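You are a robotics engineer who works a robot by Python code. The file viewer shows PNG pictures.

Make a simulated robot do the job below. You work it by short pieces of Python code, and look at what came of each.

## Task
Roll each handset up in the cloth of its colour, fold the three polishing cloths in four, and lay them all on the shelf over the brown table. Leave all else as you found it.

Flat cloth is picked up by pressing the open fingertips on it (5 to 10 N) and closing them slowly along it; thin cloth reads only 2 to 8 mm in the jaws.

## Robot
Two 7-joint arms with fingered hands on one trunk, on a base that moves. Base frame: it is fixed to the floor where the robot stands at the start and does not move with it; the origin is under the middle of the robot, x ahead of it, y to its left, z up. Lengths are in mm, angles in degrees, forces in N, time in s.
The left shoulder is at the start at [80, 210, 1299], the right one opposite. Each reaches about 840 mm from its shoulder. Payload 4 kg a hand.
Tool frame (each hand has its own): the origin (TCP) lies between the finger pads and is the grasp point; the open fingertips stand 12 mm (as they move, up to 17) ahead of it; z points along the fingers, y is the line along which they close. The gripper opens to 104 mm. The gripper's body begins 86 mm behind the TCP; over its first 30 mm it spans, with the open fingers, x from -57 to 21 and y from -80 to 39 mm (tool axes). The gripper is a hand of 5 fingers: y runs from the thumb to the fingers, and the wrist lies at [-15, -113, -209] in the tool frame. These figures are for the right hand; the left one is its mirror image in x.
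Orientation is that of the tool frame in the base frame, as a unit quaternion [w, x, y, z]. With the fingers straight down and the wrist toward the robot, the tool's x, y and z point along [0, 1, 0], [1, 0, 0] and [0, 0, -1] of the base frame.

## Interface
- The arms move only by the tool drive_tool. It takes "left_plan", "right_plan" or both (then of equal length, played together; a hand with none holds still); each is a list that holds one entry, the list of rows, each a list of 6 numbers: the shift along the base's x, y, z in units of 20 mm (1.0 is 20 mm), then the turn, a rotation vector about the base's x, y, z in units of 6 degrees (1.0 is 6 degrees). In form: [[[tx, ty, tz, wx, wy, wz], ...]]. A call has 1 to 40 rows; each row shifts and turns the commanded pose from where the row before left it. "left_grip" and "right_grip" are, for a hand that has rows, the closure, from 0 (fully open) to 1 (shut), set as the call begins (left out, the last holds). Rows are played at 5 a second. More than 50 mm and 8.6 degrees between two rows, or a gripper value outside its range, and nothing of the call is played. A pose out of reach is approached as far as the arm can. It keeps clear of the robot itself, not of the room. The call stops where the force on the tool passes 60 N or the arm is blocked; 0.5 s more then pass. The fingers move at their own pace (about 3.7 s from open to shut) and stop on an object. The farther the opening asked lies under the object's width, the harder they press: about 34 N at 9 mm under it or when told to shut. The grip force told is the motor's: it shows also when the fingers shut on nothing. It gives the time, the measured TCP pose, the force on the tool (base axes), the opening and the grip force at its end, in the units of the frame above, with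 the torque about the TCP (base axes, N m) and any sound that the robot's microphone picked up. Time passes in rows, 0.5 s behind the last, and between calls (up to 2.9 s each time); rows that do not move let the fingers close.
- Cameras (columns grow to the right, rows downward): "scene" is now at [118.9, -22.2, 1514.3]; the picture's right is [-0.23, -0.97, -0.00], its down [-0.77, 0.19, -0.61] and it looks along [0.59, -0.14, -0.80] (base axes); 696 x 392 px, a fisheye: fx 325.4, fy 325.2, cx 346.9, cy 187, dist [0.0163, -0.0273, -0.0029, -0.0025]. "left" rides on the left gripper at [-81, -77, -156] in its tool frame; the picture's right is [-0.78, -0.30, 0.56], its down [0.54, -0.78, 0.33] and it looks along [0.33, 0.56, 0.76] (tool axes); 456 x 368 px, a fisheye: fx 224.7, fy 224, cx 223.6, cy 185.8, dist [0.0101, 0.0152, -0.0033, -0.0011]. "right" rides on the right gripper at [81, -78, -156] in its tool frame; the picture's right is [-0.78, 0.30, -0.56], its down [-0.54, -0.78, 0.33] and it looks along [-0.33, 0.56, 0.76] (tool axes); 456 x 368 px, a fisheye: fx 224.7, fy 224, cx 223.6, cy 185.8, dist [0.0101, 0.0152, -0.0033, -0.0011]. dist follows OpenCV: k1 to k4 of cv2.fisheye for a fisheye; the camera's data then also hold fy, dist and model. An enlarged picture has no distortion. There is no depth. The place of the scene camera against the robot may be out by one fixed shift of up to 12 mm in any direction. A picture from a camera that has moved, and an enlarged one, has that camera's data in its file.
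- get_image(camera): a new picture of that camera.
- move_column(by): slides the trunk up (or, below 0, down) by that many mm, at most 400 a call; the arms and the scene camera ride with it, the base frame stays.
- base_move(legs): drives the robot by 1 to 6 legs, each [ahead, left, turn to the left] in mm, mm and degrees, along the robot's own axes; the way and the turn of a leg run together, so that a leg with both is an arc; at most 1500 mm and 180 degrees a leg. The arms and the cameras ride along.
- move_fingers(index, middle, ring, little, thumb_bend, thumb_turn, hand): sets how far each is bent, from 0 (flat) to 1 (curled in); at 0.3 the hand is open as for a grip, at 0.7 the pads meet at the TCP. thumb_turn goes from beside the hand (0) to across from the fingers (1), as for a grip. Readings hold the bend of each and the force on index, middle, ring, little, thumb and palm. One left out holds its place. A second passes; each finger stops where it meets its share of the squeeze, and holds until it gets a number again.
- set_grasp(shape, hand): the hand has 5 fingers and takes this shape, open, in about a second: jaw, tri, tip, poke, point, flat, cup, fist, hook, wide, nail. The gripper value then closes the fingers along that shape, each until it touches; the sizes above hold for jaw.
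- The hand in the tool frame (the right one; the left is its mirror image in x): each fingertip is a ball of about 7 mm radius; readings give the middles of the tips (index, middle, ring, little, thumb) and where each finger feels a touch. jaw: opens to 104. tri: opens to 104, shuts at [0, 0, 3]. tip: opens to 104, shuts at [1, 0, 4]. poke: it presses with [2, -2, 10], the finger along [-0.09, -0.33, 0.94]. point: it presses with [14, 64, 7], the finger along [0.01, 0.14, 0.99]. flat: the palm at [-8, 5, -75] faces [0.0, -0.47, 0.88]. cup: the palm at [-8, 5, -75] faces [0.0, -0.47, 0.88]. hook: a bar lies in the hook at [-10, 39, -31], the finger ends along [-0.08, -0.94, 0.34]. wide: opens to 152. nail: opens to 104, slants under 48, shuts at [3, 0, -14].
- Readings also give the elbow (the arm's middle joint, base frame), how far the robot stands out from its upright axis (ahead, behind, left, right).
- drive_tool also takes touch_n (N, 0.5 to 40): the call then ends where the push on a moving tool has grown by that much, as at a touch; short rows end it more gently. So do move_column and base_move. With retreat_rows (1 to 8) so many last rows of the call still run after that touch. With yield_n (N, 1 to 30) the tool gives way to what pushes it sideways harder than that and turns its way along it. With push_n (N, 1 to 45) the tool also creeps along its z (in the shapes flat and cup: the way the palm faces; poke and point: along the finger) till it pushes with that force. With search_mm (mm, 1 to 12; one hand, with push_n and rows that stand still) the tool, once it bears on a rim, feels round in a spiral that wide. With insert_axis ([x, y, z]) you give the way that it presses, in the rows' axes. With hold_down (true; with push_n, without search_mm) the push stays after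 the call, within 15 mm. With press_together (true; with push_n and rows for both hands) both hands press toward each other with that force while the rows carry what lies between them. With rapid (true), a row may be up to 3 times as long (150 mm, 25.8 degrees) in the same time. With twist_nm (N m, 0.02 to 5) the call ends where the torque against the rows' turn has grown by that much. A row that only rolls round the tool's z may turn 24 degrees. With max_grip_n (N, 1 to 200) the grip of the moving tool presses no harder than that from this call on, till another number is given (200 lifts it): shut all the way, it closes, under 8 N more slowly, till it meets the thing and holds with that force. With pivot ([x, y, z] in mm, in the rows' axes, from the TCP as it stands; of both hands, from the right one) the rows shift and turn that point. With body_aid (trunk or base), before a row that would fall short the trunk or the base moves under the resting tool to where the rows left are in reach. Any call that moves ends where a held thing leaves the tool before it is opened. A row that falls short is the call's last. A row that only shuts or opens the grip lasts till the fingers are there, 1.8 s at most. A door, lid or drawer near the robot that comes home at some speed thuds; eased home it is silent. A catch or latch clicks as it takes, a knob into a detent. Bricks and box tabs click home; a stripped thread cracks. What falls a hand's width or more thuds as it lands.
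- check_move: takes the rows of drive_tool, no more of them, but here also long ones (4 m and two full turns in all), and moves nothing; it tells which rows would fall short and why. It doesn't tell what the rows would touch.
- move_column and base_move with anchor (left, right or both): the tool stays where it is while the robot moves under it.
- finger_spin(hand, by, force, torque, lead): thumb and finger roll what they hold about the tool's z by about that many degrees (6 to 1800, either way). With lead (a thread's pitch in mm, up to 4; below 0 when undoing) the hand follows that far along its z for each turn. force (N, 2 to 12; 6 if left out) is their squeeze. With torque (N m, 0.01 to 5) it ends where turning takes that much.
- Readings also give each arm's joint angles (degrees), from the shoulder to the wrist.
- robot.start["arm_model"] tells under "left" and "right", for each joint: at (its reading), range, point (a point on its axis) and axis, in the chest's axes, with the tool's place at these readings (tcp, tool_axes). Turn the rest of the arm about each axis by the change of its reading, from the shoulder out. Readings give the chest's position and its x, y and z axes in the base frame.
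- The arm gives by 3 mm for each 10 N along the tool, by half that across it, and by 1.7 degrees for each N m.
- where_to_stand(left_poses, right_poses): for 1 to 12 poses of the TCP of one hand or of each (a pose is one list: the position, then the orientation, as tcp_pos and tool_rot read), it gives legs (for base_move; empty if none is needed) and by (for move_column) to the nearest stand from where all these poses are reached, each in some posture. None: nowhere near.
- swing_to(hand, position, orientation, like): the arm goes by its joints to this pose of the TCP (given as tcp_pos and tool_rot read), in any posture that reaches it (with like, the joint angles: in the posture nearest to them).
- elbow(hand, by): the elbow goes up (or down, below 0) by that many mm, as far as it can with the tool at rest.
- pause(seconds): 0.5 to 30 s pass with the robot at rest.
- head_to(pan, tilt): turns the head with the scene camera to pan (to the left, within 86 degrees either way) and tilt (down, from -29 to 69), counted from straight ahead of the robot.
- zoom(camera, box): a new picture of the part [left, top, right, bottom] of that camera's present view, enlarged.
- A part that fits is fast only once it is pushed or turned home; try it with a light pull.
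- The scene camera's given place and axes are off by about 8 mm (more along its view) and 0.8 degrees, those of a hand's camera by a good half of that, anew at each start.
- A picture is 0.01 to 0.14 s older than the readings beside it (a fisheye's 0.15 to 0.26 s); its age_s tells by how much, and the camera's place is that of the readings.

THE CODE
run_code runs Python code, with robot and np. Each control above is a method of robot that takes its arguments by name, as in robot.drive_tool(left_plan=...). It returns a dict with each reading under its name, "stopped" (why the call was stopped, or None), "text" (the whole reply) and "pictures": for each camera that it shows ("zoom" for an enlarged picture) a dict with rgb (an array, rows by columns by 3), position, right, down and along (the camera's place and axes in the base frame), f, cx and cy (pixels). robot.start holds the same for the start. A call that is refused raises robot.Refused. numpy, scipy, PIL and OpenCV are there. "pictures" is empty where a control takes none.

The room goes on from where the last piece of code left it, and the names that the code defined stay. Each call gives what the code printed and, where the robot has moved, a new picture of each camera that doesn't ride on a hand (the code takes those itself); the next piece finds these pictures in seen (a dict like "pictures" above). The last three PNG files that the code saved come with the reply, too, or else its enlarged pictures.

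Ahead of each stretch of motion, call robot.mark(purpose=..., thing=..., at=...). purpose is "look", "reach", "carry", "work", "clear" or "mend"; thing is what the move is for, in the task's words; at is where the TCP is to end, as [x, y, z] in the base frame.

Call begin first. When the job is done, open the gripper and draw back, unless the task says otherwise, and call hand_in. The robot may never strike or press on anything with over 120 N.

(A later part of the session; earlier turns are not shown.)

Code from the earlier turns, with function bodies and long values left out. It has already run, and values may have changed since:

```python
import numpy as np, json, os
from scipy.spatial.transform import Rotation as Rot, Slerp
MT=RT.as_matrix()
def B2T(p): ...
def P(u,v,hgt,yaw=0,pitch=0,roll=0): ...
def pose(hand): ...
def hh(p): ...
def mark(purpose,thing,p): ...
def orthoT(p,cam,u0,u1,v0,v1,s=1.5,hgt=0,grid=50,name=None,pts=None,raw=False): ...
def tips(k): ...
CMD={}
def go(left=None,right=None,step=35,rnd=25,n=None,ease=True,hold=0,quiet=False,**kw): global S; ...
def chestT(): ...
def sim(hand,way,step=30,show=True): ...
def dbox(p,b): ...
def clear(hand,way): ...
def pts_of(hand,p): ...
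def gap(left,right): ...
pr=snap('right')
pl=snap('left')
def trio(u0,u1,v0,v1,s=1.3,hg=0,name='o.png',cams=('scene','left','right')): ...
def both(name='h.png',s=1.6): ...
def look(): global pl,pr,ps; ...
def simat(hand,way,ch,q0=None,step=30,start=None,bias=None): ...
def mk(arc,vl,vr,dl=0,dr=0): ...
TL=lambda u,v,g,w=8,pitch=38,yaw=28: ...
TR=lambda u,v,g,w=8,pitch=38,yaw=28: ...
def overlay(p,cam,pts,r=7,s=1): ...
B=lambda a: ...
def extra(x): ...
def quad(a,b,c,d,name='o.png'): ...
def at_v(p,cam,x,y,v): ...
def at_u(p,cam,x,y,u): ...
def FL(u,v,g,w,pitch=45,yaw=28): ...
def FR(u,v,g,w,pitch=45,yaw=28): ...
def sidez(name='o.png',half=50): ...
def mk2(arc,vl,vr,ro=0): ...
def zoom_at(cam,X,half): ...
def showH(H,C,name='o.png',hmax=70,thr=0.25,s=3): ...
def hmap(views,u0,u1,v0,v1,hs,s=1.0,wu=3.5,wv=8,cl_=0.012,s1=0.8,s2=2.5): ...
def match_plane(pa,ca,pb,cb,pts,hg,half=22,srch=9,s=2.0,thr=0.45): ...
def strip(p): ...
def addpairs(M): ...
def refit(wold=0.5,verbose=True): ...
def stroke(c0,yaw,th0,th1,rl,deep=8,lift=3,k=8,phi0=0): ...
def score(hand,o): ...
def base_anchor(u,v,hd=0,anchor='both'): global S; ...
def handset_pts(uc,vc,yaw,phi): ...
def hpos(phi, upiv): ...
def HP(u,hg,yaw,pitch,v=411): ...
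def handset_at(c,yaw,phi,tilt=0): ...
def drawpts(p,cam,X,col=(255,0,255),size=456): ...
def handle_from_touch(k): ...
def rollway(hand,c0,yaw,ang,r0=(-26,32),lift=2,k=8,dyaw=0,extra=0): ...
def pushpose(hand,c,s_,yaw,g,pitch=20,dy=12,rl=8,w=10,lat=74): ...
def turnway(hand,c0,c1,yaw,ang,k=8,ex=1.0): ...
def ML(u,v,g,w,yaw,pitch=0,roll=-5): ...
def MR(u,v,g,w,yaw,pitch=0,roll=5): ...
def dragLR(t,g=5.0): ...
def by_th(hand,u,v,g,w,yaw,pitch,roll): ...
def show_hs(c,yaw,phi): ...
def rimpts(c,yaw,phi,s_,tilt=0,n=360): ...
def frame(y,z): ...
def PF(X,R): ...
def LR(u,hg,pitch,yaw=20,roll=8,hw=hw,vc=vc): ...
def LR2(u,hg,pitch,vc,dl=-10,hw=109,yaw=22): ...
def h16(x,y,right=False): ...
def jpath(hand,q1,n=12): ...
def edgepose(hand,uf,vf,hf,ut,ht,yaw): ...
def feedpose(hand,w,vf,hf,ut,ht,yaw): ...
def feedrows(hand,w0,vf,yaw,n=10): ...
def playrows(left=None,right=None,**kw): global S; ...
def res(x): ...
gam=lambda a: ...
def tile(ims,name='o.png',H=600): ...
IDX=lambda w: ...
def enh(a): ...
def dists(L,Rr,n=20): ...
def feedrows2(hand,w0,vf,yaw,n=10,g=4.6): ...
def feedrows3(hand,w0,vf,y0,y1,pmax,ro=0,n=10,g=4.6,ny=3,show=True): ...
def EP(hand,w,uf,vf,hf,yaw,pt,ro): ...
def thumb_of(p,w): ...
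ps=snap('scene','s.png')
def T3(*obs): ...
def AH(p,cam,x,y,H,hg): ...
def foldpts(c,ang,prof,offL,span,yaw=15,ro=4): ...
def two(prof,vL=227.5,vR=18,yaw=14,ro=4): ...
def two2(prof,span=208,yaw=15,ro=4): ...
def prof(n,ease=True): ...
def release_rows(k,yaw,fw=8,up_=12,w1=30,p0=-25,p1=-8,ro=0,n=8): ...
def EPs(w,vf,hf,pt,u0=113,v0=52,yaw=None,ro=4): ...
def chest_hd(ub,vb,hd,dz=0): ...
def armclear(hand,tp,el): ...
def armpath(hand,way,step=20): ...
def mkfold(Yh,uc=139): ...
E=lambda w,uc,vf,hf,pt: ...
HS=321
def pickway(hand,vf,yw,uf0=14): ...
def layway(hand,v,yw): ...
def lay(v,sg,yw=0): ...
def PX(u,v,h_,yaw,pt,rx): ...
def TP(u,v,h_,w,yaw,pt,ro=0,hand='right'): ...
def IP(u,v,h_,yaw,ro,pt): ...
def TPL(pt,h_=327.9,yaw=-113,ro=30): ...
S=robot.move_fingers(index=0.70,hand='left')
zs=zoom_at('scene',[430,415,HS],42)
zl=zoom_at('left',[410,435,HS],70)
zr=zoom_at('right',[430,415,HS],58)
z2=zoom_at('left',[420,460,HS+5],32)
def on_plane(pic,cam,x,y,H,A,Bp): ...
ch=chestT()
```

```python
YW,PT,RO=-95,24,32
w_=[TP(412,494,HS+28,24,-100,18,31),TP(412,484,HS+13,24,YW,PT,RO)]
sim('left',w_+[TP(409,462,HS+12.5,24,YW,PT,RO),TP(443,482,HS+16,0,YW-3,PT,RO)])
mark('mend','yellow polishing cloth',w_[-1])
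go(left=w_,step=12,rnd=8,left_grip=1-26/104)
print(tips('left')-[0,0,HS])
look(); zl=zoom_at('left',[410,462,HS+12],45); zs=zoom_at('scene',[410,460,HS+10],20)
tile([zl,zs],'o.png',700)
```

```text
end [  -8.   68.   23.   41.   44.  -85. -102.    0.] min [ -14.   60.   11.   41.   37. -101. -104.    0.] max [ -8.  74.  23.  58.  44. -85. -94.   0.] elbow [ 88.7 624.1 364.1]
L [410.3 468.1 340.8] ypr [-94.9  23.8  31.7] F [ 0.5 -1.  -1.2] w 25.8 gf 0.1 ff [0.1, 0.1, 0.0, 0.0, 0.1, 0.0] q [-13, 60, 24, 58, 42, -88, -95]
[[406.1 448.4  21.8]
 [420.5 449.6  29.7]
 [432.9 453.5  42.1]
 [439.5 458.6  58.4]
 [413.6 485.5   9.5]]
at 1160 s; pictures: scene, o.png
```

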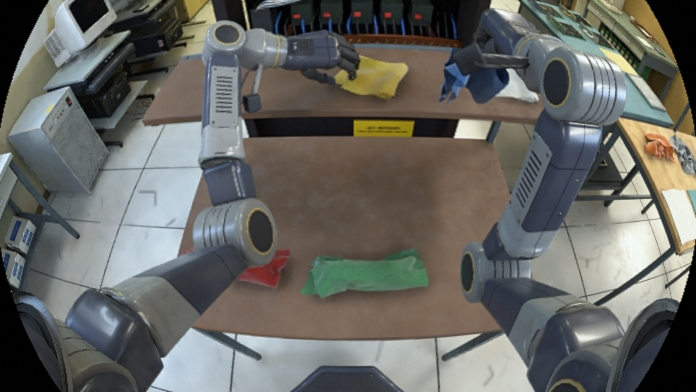

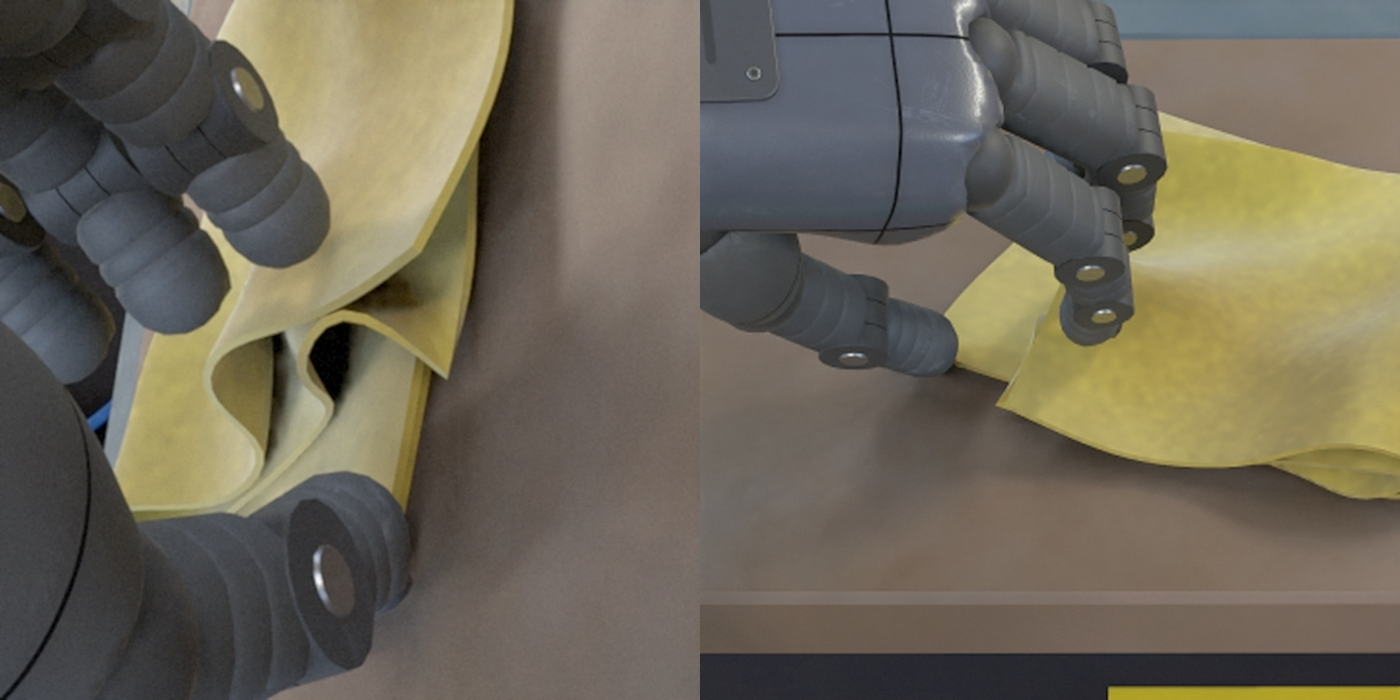

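```python
zr=zoom_at('right',[410,460,HS+10],30)
tile([zr],'o.png',700)
print('top',T3((zl,'left',415,252,700),(zs,'scene',997-700,403,700)))
print([AH(zl,'left',446,377,700,HS+hg).round(1) for hg in (1,3,5)])
A=(398,468); Bp=(490,436)
for xy in ((446,377),(400,340),(345,315),(305,345),(330,405),(290,465)):
    print('3rd',xy,on_plane(zl,'left',*xy,700,A,Bp))
for xy in ((415,252),(330,305),(240,340),(210,380),(262,460)):
    print('top',xy,on_plane(zl,'left',*xy,700,(385,467),Bp))
print([AH(zl,'left',*xy,700,HS+2).round(1) for xy in ((428,375),(405,500))], AH(zs,'scene',956-700,365,700,HS+2).round(1))
```

```text
top (array([384.1, 471.6, 336. ]), array([0.2, 0.2]))
[array([405.5, 467.9, 322. ]), array([401.4, 471.6, 324. ]), array([397.3, 475.2, 326. ])]
3rd (446, 377) [410.2 463.7  -1.3]
3rd (400, 340) [404.  465.9   7.6]
3rd (345, 315) [401.9 466.7  15.5]
3rd (305, 345) [413.3 462.7  16. ]
3rd (330, 405) [429.6 457.    6.2]
3rd (290, 465) [456.4 447.7   1.7]
top (415, 252) [390.  465.5  12.1]
top (330, 305) [407.9 460.2  15.1]
top (240, 340) [424.3 455.4  20.9]
top (210, 380) [438.9 451.1  20.1]
top (262, 460) [461.3 444.5   4.4]
[array([408.4, 465.9, 323. ]), array([414.8, 479.4, 323. ])] [417.2 482.8 323. ]
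at 1160 s; pictures: o.png
```

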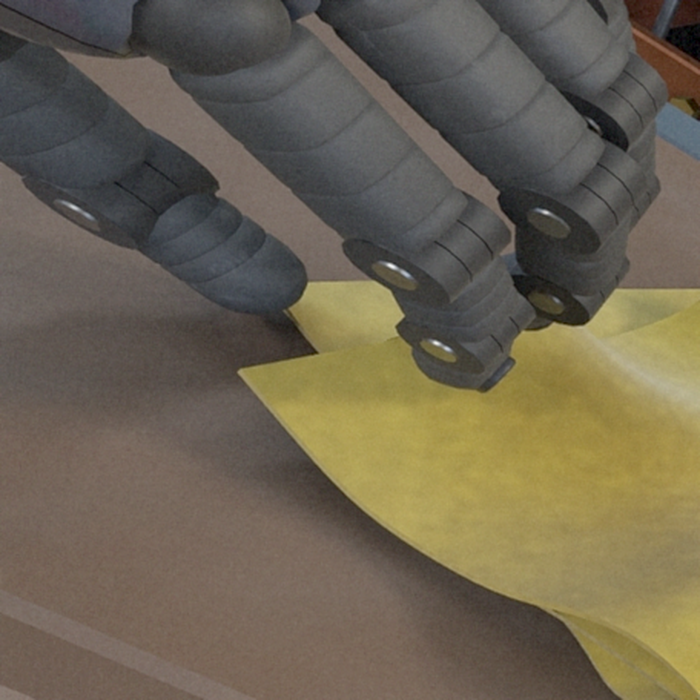

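```python
print(hh(CMD['left'][0]),hh(pose('left')[0]),S['left_fingertips'][4])
PT=29
w_=[TP(410,478,HS+14.5,26,YW,PT,RO),TP(407,463,HS+14,26,YW,PT,RO)]
go(left=w_,n=8,rnd=4)
print(tips('left')-[0,0,HS])
look(); zl=zoom_at('left',[410,455,HS+12],45); zs=zoom_at('scene',[410,455,HS+10],20)
tile([zl,zs],'o.png',700)
```

```text
[409.2 467.  344. ] [410.3 468.1 340.8] [0.4, -20.3, 2.9]
L [405.2 448.2 343.5] ypr [-94.9  28.5  31.9] F [ 0.5  1.7 -1.3] w 25.8 gf 0.1 ff [0.0, 0.1, 0.0, 0.1, 0.1, 0.0] q [-16, 59, 26, 59, 44, -86, -94]
[[401.  428.7  26.1]
 [415.4 430.6  33.8]
 [427.9 435.5  45.8]
 [434.5 441.9  61.6]
 [408.5 464.7  10.8]]
at 1162 s; pictures: scene, o.png
```

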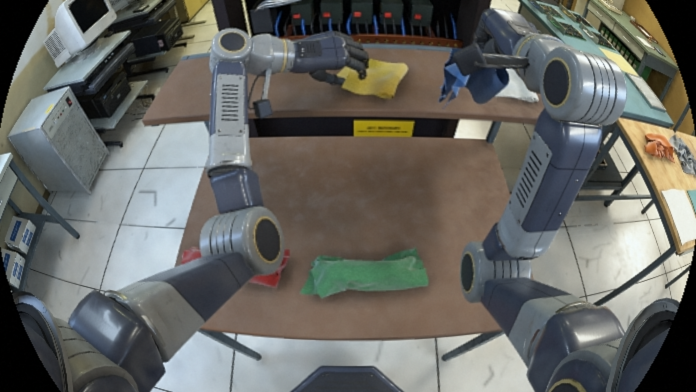

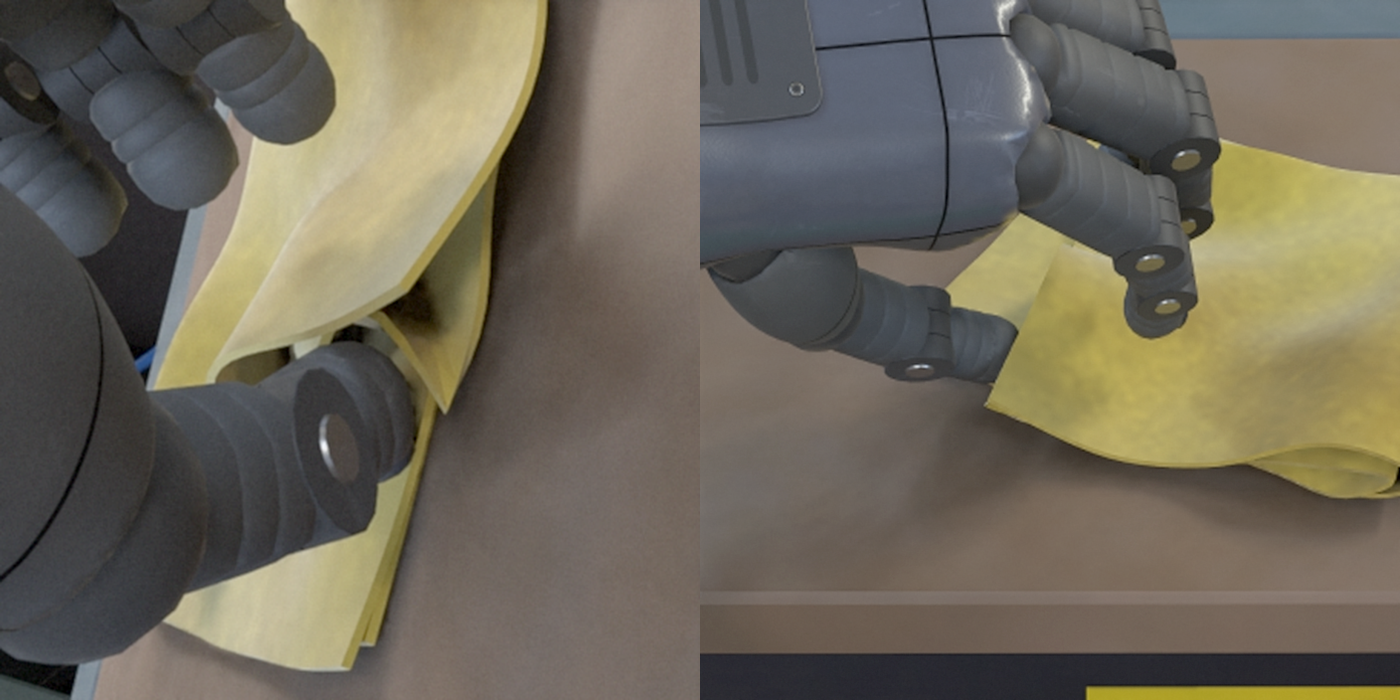

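```python
go(left=[TP(406.5,457,HS+16,26,YW,PT,RO)],n=3,quiet=True)
look(); z1=zoom_at('left',[410,455,HS+12],45)
rows=[TP(406.5,457,HS+16+dh,w_,YW,PT,RO) for w_,dh in ((22,0.5),(16.4,1),(10.8,1.5),(5.2,2),(1,2.5),(1,3),(1,3),(1,3))]
playrows(left=rows,left_grip=1,max_grip_n=9)
print(tips('left')-[0,0,HS])
look(); zl=zoom_at('left',[410,455,HS+12],45); zs=zoom_at('scene',[410,440,HS+10],28)
tile([z1,zl,zs],'o.png',620)
```

```text
L [405.5 452.6 341.9] ypr [-94.9  28.5  31.9] F [-0.  -1.5 -0.7] w 0.0 gf 9.2 ff [0.0, 0.0, 0.0, 0.0, 0.1, 0.0] q [-15, 58, 26, 59, 45, -86, -94]
[[401.  445.8  16.9]
 [417.1 448.9  24.4]
 [430.2 458.4  33. ]
 [436.9 463.7  50.3]
 [408.1 459.6  13. ]]
at 1165 s; pictures: scene, o.png
```

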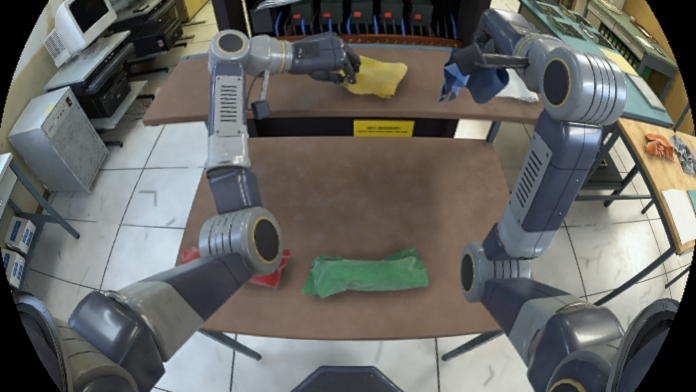

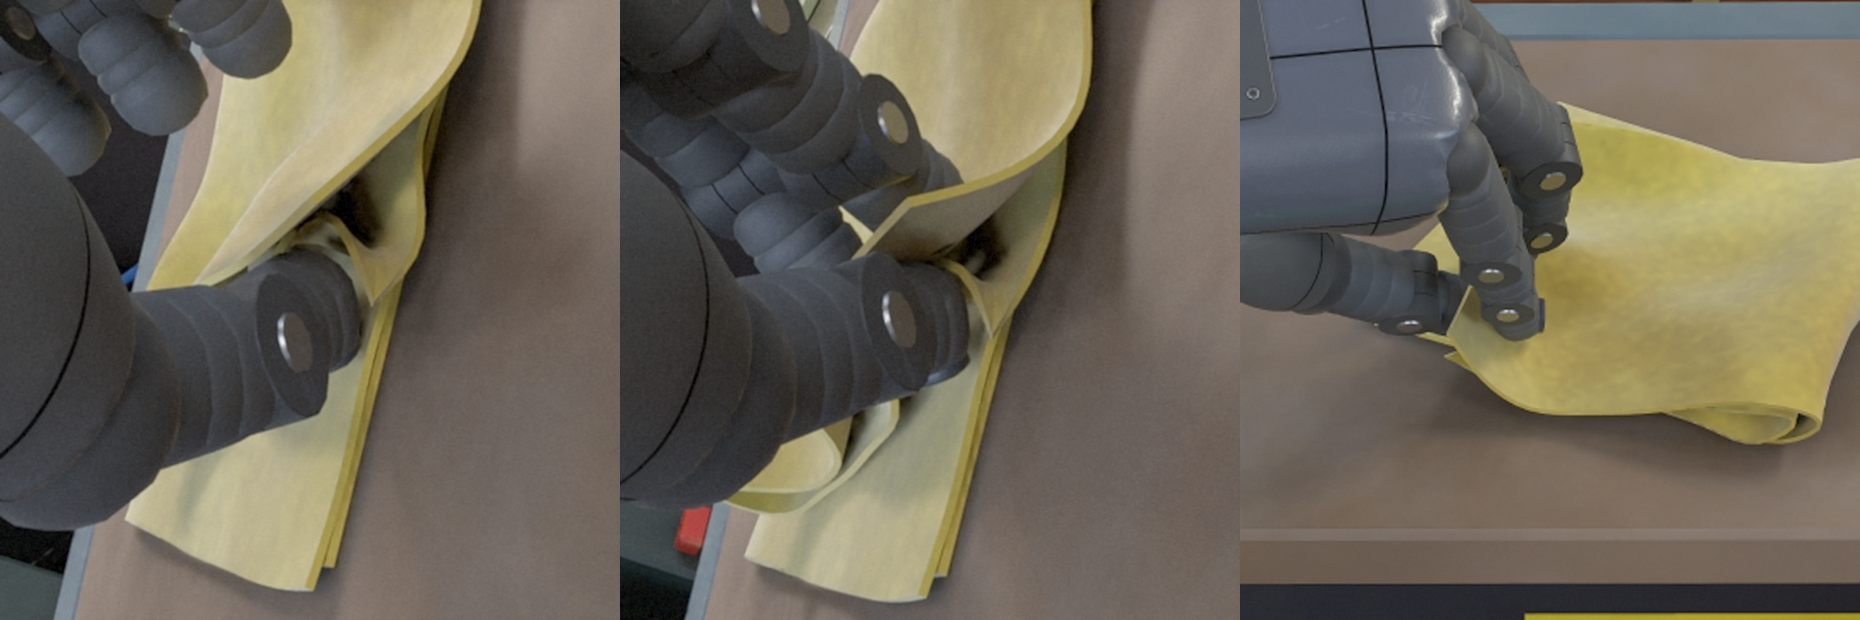

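```python
w_=[TP(409,459,HS+36,1,YW,PT-4,RO),TP(428,467,HS+40,1,YW-5,PT-8,RO),TP(440,471,HS+30,1,YW-8,PT-10,RO)]
sim('left',w_)
go(left=w_,step=7,rnd=8)
print(tips('left')-[0,0,HS])
look(); zl=zoom_at('left',[440,455,HS+12],62); zs=zoom_at('scene',[440,420,HS+10],40); zr=zoom_at('right',[440,420,HS],55)
tile([zl,zr,zs],'o.png',620)
```

```text
end [  -8.   73.   20.   36.   41.  -88. -104.    0.] min [ -15.   59.   20.   36.   41.  -89. -104.    0.] max [ -8.  73.  26.  58.  45. -86. -93.   0.] elbow [ 98.9 622.8 388.6]
L [438.1 465.4 352. ] ypr [-103.1   18.8   31.5] F [ 0.9 -0.5 -1.8] w 0.0 gf 8.7 ff [0.0, 0.0, 0.0, 0.0, 0.1, 0.0] q [-8, 73, 20, 36, 41, -88, -104]
[[434.1 459.5  24.9]
 [449.6 460.6  34.3]
 [463.  465.5  44.1]
 [468.5 468.6  62.3]
 [441.  473.5  24.9]]
at 1168 s; pictures: scene, o.png
```

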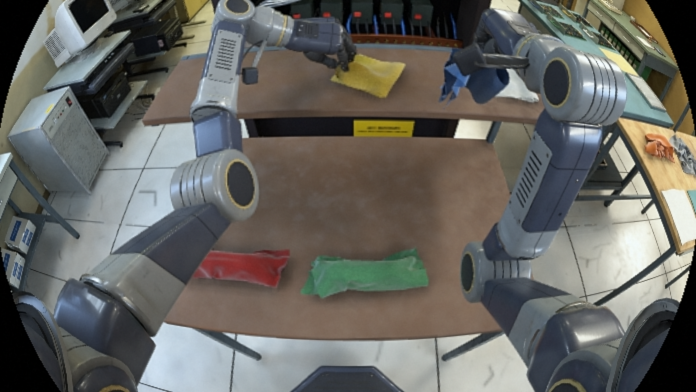

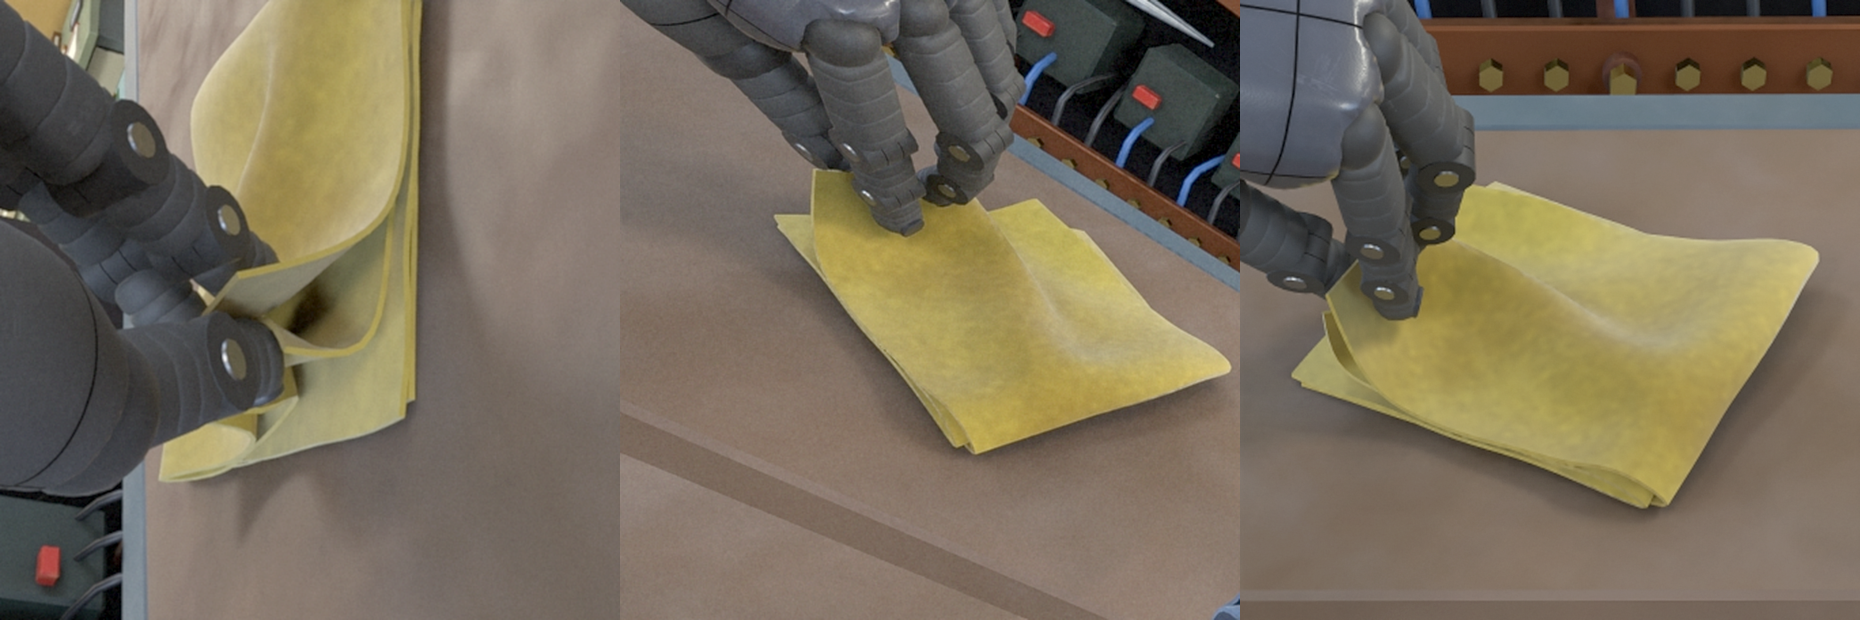

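```python
rows=[]
for w_,dv,hz,pt_ in ((1,2,27,19),(3,4,25,20),(8,9,24,21),(13.6,14,23,23),(19,19,22,25),(25,25,22,26),(30,31,23,27),(30,38,26,27),(30,45,34,26),(30,50,46,24)):
    rows.append(TP(440+dv*0.3,471+dv,HS+hz,w_,YW-8+dv*0.15,pt_,RO))
sim('left',rows[2::3]+[rows[-1]])
mark('clear','yellow polishing cloth',rows[-1])
playrows(left=rows,left_grip=1-30/104)
look(); zl=zoom_at('left',[445,445,HS+5],62); zs=zoom_at('scene',[440,420,HS+10],40); zr=zoom_at('right',[440,420,HS],55)
tile([zl,zr,zs],'o.png',620)
a=orthoT(zl,'left',330,550,310,520,2.8,HS+2,20); b=orthoT(zr,'right',330,550,310,520,2.8,HS+2,20); c=orthoT(zs,'scene',330,550,310,520,2.8,HS+2,20)
tile([a,b,c],'o2.png',616)
```

```text
end [ -6.  73.  23.  40.  42. -87. -99.   0.] min [  -8.   71.   20.   36.   41.  -88. -104.    0.] max [ -6.  73.  24.  40.  44. -86. -99.   0.] elbow [ 99.4 634.5 385. ]
L [452.5 501.7 374.1] ypr [-95.5  23.9  31.6] F [ 0.1 -0.8 -1.3] w 30.0 gf 0.1 ff [0.1, 0.0, 0.1, 0.0, 0.0, 0.1] q [-6, 72, 23, 40, 42, -87, -99]
at 1171 s; pictures: scene, o.png, o2.png
```

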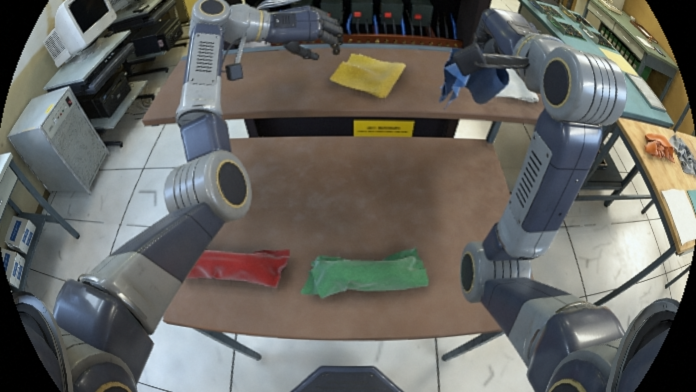

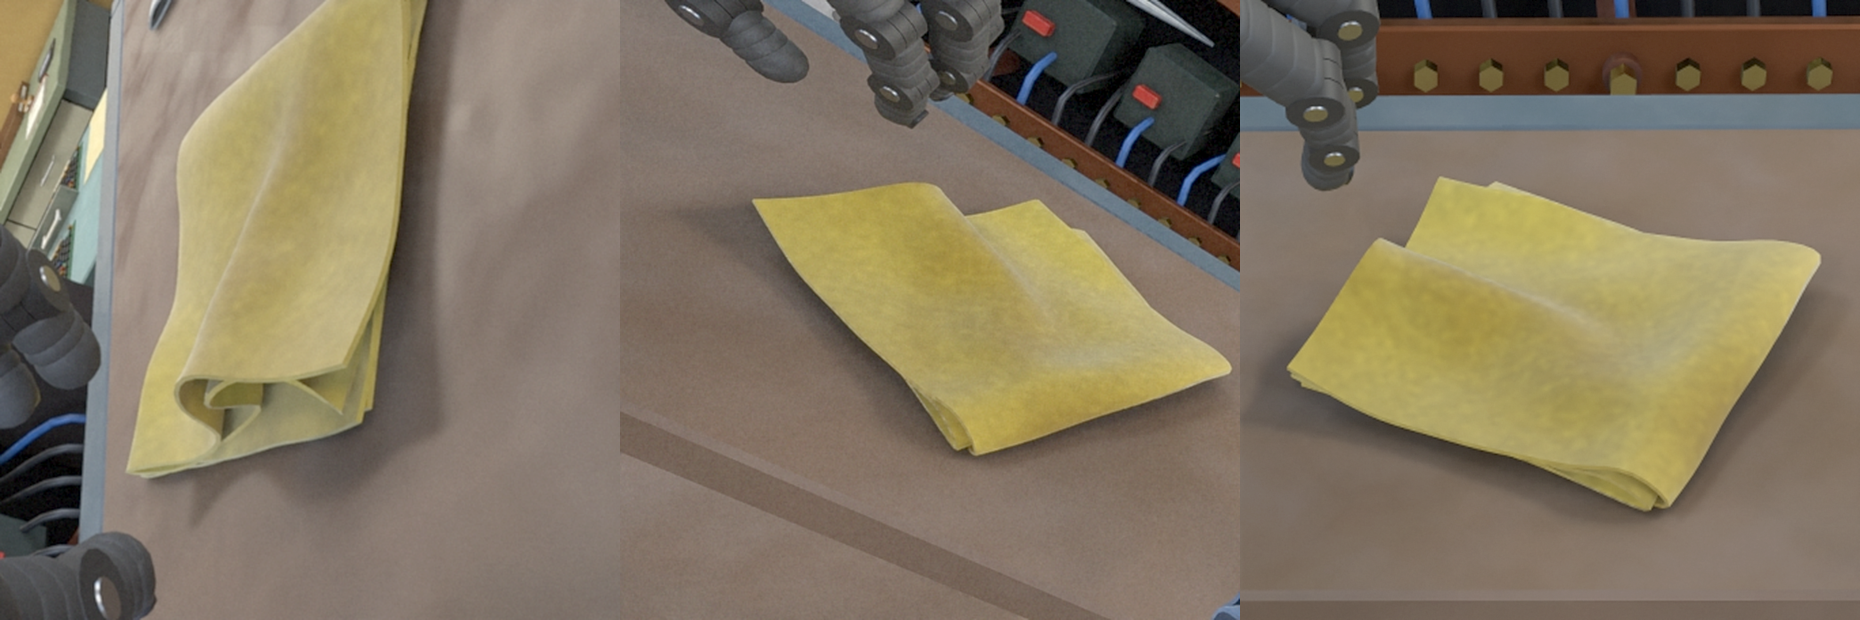

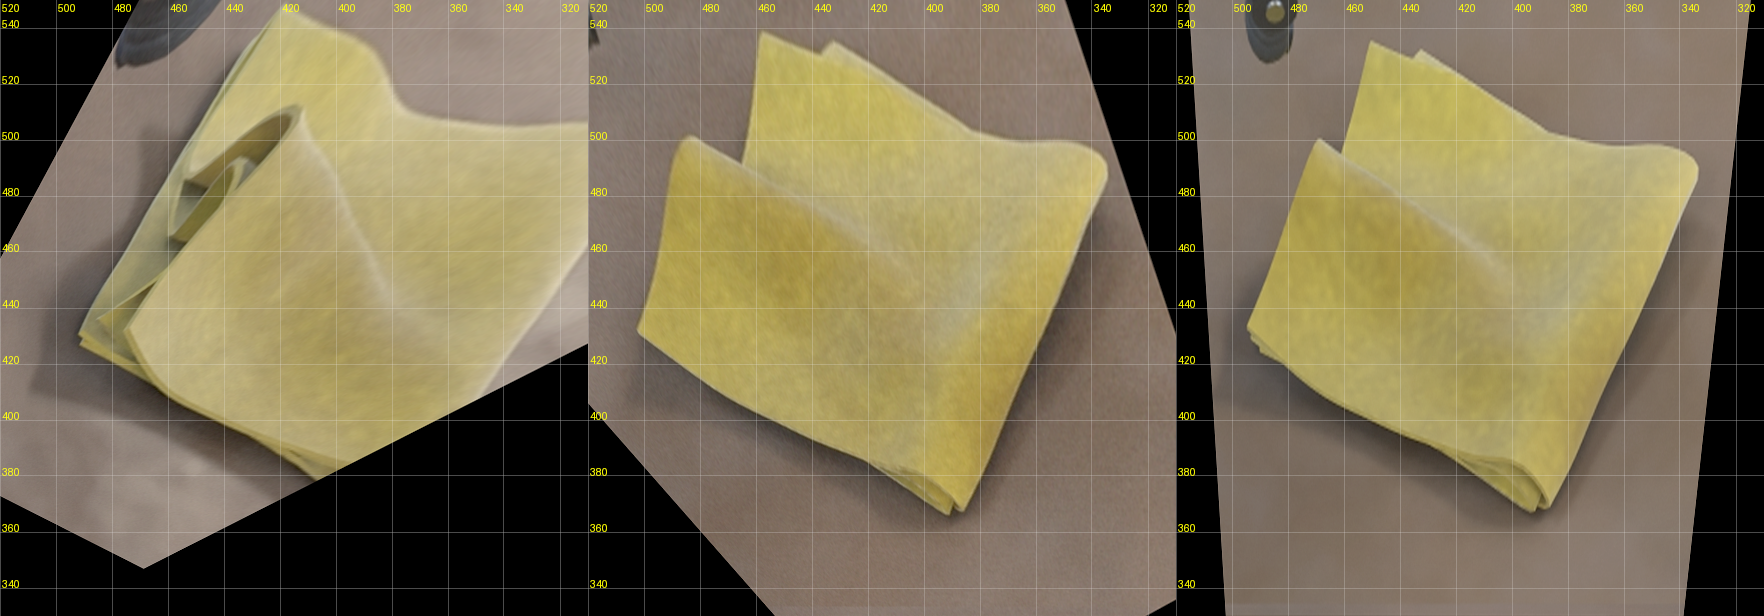

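```python
print('crest',T3((zl,'left',183,378,620),(zs,'scene',1379-1240,238,620),(zr,'right',930-620,184,620)))
print('top spine',T3((zl,'left',127,471,620),(zs,'scene',1441-1240,177,620),(zr,'right',1038-620,200,620)))
print('low spine',T3((zs,'scene',1494-1240,182,620),(zr,'right',1084-620,229,620)))
print('top corner',T3((zl,'left',342,367,620),(zs,'scene',1288-1240,368,620),(zr,'right',752-620,200,620)))
print('3rd',AH(zl,'left',341,415,620,HS+4),'low',AH(zl,'left',361,423,620,HS+3),AH(zl,'left',372,408,620,HS+1))
zg=zoom_at('scene',[450,130,HS],45); zl2=zoom_at('left',[450,130,HS],30); tile([zg,zl2],'o.png',620)
```

```text
crest (array([457.8, 467.5, 348.7]), array([0.9, 0.4, 0.6]))
top spine (array([512.6, 449.8, 337. ]), array([0.6, 0.9, 0.3]))
low spine (array([535.8, 433. , 322.1]), array([1.2, 1.2]))
top corner (array([417.5, 493.5, 334.3]), array([1.1, 0.7, 0.7]))
3rd [433.9 488.7 325. ] low [429.7 493.8 324. ] [428.  490.5 322. ]
at 1171 s; pictures: o.png
```

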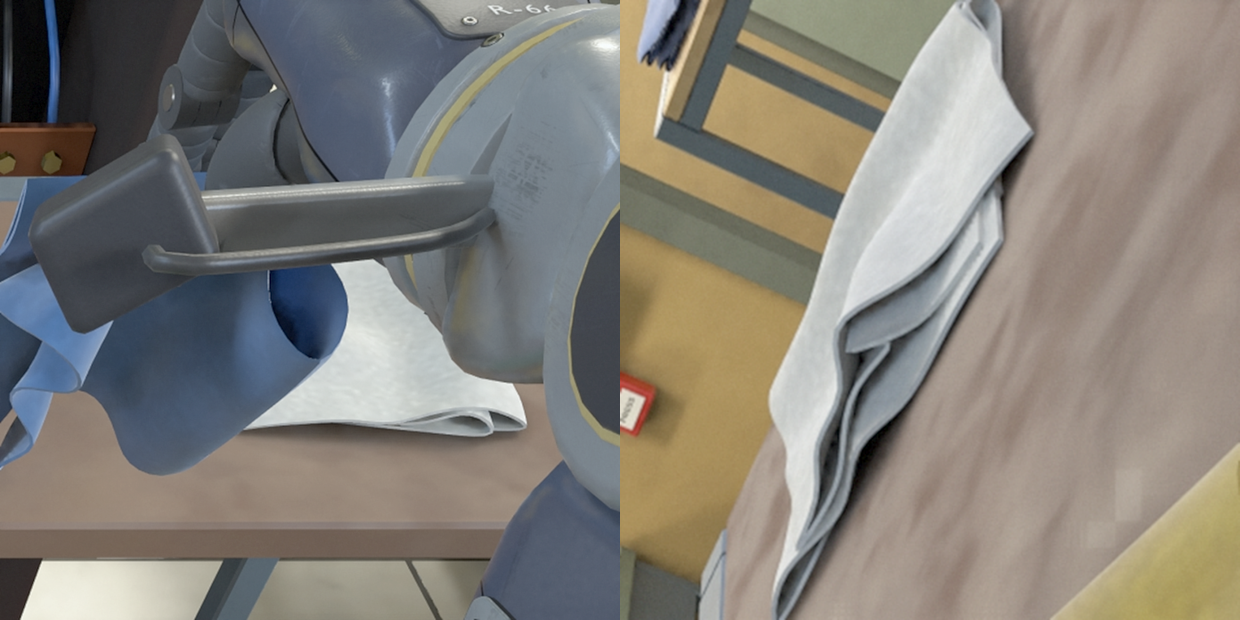

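```python
for ro in (8,15,22):
    w_=[TP(425,470,HS+45,59,-55,12,ro+5),TP(420,455,HS+28,59,-26,2,ro),TP(420,455,HS+10,59,-26,1,ro),TP(420,455,HS+10,82,-26,1,ro)]
    o=simat('left',w_,chestT()); print(ro,o[-1].round(),o[:,7].max().round(),o[:,3].min().round())
    tp=w_[2]; print((np.array([hh(tp[0]+tp[1].apply(x)) for x in ([-6.5,36.8,3.2],[10.6,36.8,4.0],[0,-37.3,3.0])])-[0,0,HS]).round(1).tolist())
gap(w_,[CMD['right']]); clear('left',w_)
```

```text
8 [-23.  80.   7.  30. -10. -71. -10.   0.  90. 556. 421.] 0.0 30.0
[[483.8, 416.8, 9.7], [491.3, 432.1, 11.3], [420.0, 455.1, 9.5]]
15 [-25.  79.   6.  31. -16. -71. -10.   0.  84. 546. 416.] 0.0 31.0
[[484.0, 417.0, 8.9], [491.2, 432.1, 12.6], [420.1, 455.1, 9.5]]
22 [-27.  78.   5.  32. -23. -70.  -9.   0.  78. 536. 411.] 0.0 32.0
[[484.1, 417.3, 8.2], [491.1, 431.9, 13.9], [420.1, 455.2, 9.5]]
hand gap min 78 at 27 end 79
left clear (shelf, table): {'wrist': (125, 446), 'cam': (86, 404), 'neck': (115, 436), 'back': (62, 383), 'fing': (29, 350)}
at 1171 s; pictures: none, as the robot has not moved
```

```python
w_=[TP(430,480,HS+50,45,-60,12,20),TP(420,455,HS+36,59,-23,2,10),TP(420,455,HS+20,59,-23,1,10)]
mark('mend','yellow polishing cloth',w_[-1])
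go(left=w_,step=18,rnd=10,left_grip=1-59/104)
tq0=np.array(S['left_ft_torque']); F0=np.array(S['left_wrist_force'])
go(left=[TP(420,455,HS+9,59,-23,1,10)],n=7,ease=False,touch_n=5)
print(tips('left')-[0,0,HS], S['left_fingertips'], (np.array(S['left_ft_torque'])-tq0)@MT, (np.array(S['left_wrist_force'])-F0)@MT)
look(); zl=zoom_at('left',[455,440,HS+5],70); zs=zoom_at('scene',[440,420,HS+10],40); zr=zoom_at('right',[440,420,HS],55)
tile([zl,zr,zs],'o.png',620)
```

```text
L [454.9 440.5 340.7] ypr [-23.3   1.1   9.7] F [-1.1 -1.5 -0.4] w 58.9 gf 0.0 ff [0.0, 0.0, 0.0, 0.0, 0.0, 0.0] q [-24, 77, 8, 37, -14, -75, -9]
STOPPED: stopped in row 7 (left hand): the force on the tool changed by as much as was asked; the commanded pose now lies on the row's line, as far along as the tool got
L [455.  440.5 335.9] ypr [-23.2   0.9   9.8] F [-0.5 -0.3  1.2] w 58.9 gf 0.0 ff [0.0, 0.0, 0.0, 0.0, 0.1, 0.1] q [-24, 77, 8, 37, -14, -75, -8]
["stopped in row 7 (left hand): the force on the tool changed by as much as was asked; the commanded pose now lies on the row's line, as far along as the tool got"]
[[486.7 421.2  10.5]
 [493.3 436.8  13.3]
 [498.7 451.5  19.7]
 [507.1 462.   34.9]
 [421.1 456.   11.8]] [[-6.0, 36.6, 4.0], [11.2, 36.6, 4.1], [27.7, 35.8, 0.5], [43.0, 39.7, -12.3], [0.5, -37.4, 2.6]] [-0.3  0.2  0. ] [0.6 1.1 1.6]
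at 1179 s; pictures: scene, o.png
```

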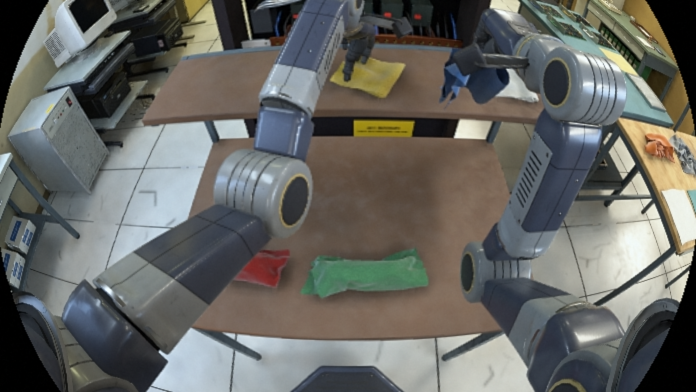

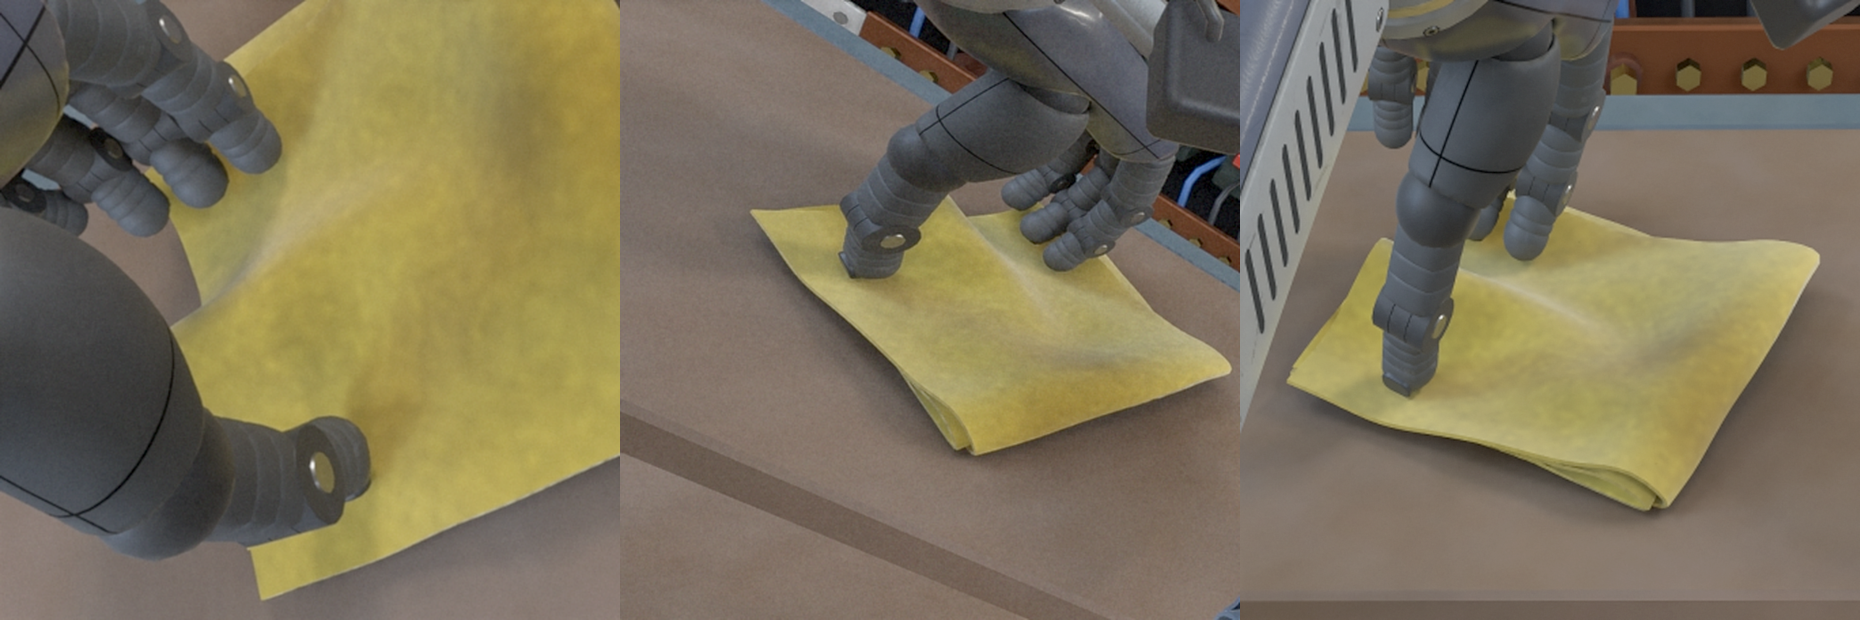

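```python
p0,R0_=pose('left'); print(hh(CMD['left'][0]),hh(p0))
pc,Rc=CMD['left']; d=np.array([np.cos(np.radians(-23)),np.sin(np.radians(-23)),0])
go(left=[(pc+[0,0,-1.6],Rc)],n=1,hold=1); print(tips('left')[[0,1,4]]-[0,0,HS])
pc,Rc=CMD['left']
rows=[(pc+d*s_,Rc) for s_ in (2.8,5.6,8.4,10.5,10.5,10.5)]
playrows(left=rows,left_grip=1-80/104)
print(tips('left')[[0,1,4]]-[0,0,HS])
look(); zl=zoom_at('left',[460,440,HS+5],75); zs=zoom_at('scene',[440,420,HS+10],40); zr=zoom_at('right',[440,420,HS],55)
tile([zl,zr,zs],'o.png',620)
```

```text
[455.  440.5 335.9] [455.  440.5 335.9]
L [454.6 440.4 335.3] ypr [-23.3   0.9   9.8] F [-1.3 -0.2  2.8] w 58.5 gf 0.1 ff [0.1, 0.1, 0.0, 0.1, 0.1, 0.0] q [-24, 77, 8, 37, -14, -75, -8]
[[486.3 421.1   9.9]
 [492.9 436.7  12.7]
 [420.8 454.2  10.6]]
L [464.1 436.4 335.1] ypr [-23.3   0.5   9.8] F [-0.2  0.3  2.7] w 76.8 gf 1.6 ff [0.0, 0.0, 0.0, 0.0, 0.0, 0.0] q [-24, 80, 8, 31, -14, -72, -8]
[[503.9 414.    8.5]
 [507.9 431.1  12.6]
 [425.6 454.9   9.9]]
at 1181 s; pictures: scene, o.png
```

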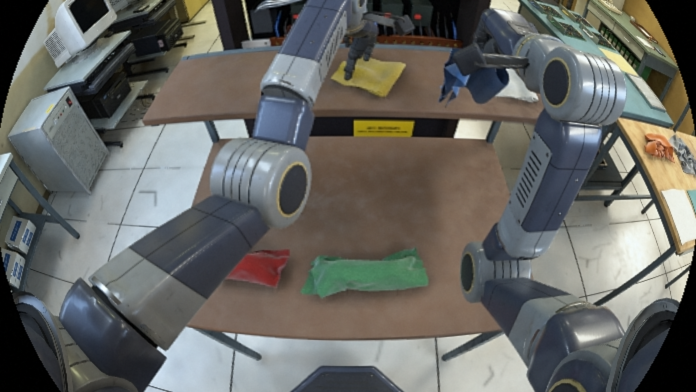

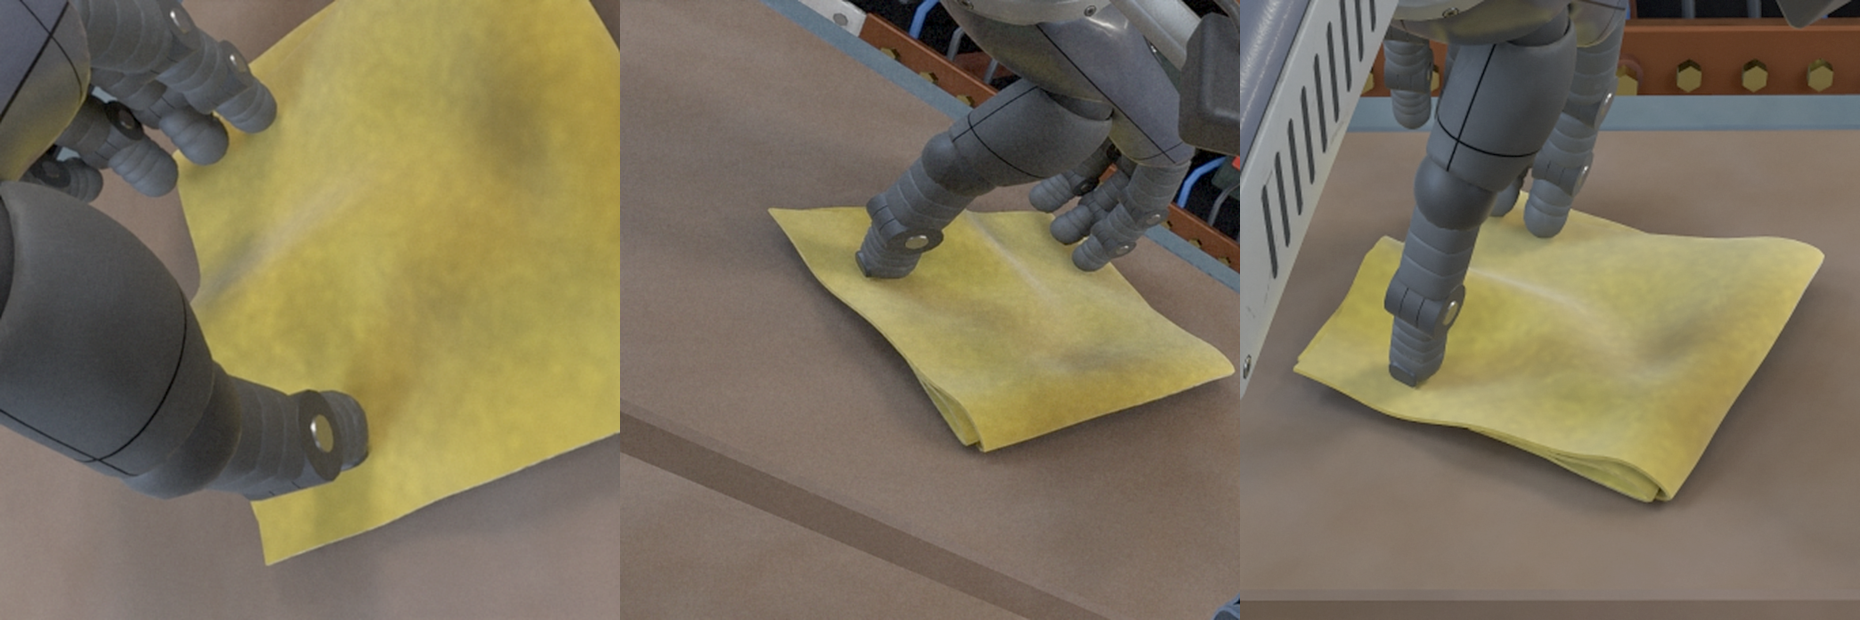

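```python
pc,Rc=CMD['left']; cen=np.array([450,415,pc[2]])
rows=[]
for f_ in (0.06,0.18,0.34,0.5,0.66,0.82,0.94,1,1):
    Rz=Rot.from_euler('z',22*f_,degrees=True); rows.append((cen+Rz.apply(pc-cen)+np.array([-4,22,0])*f_,Rz*Rc))
pe,Re=rows[-1]
rows+=[(pe+[0,0,4],Re),(pe+[0,0,13],Re),(pe+[-3,2,27],Re)]
sim('left',rows[2::3]); gap(rows[2::3],[CMD['right']])
playrows(left=rows)
Lw=[P(440,480,HS+62,-20,10,8),P(440,500,HS+75,-55,20,5)]
sim('left',Lw); mark('clear','yellow polishing cloth',Lw[-1])
go(left=Lw,step=20,left_grip=1-48/104)
look(); zl=zoom_at('left',[445,435,HS+5],70); zs=zoom_at('scene',[440,430,HS+10],40); zr=zoom_at('right',[440,430,HS],55)
tile([zl,zr,zs],'o.png',620)
a=orthoT(pr,'right',320,580,100,520,2,HS+2,20); b=orthoT(ps,'scene',320,580,100,520,2,HS+2,20); tile([a,b],'o2.png',520)
```

```text
end [-25.  81.   5.  34. -25. -81.  15.   0.] min [-25.  78.   5.  30. -25. -81.  -7.   0.] max [-24.  81.   8.  34. -14. -71.  15.   0.] elbow [ 85.4 544.2 426. ]
hand gap min 84 at 30 end 84
L [448.3 465.3 360.3] ypr [-1.3  0.8  9.9] F [-0.6 -1.  -1.8] w 77.5 gf 0.1 ff [0.0, 0.0, 0.0, 0.0, 0.0, 0.0] q [-25, 80, 4, 36, -25, -82, 14]
end [-12.  72.  19.  53.  23. -84. -51.   0.] min [-25.  69.   4.  34. -25. -84. -51.   0.] max [-12.  81.  19.  61.  23. -80.  15.   0.] elbow [ 92.5 607.3 380.4]
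L [439.8 500.8 394.2] ypr [-54.8  19.7   4.7] F [ 0.5 -0.9 -2.3] w 47.9 gf 0.0 ff [0.1, 0.0, 0.0, 0.0, 0.0, 0.0] q [-11, 71, 19, 54, 24, -85, -51]
at 1188 s; pictures: scene, o.png, o2.png
```

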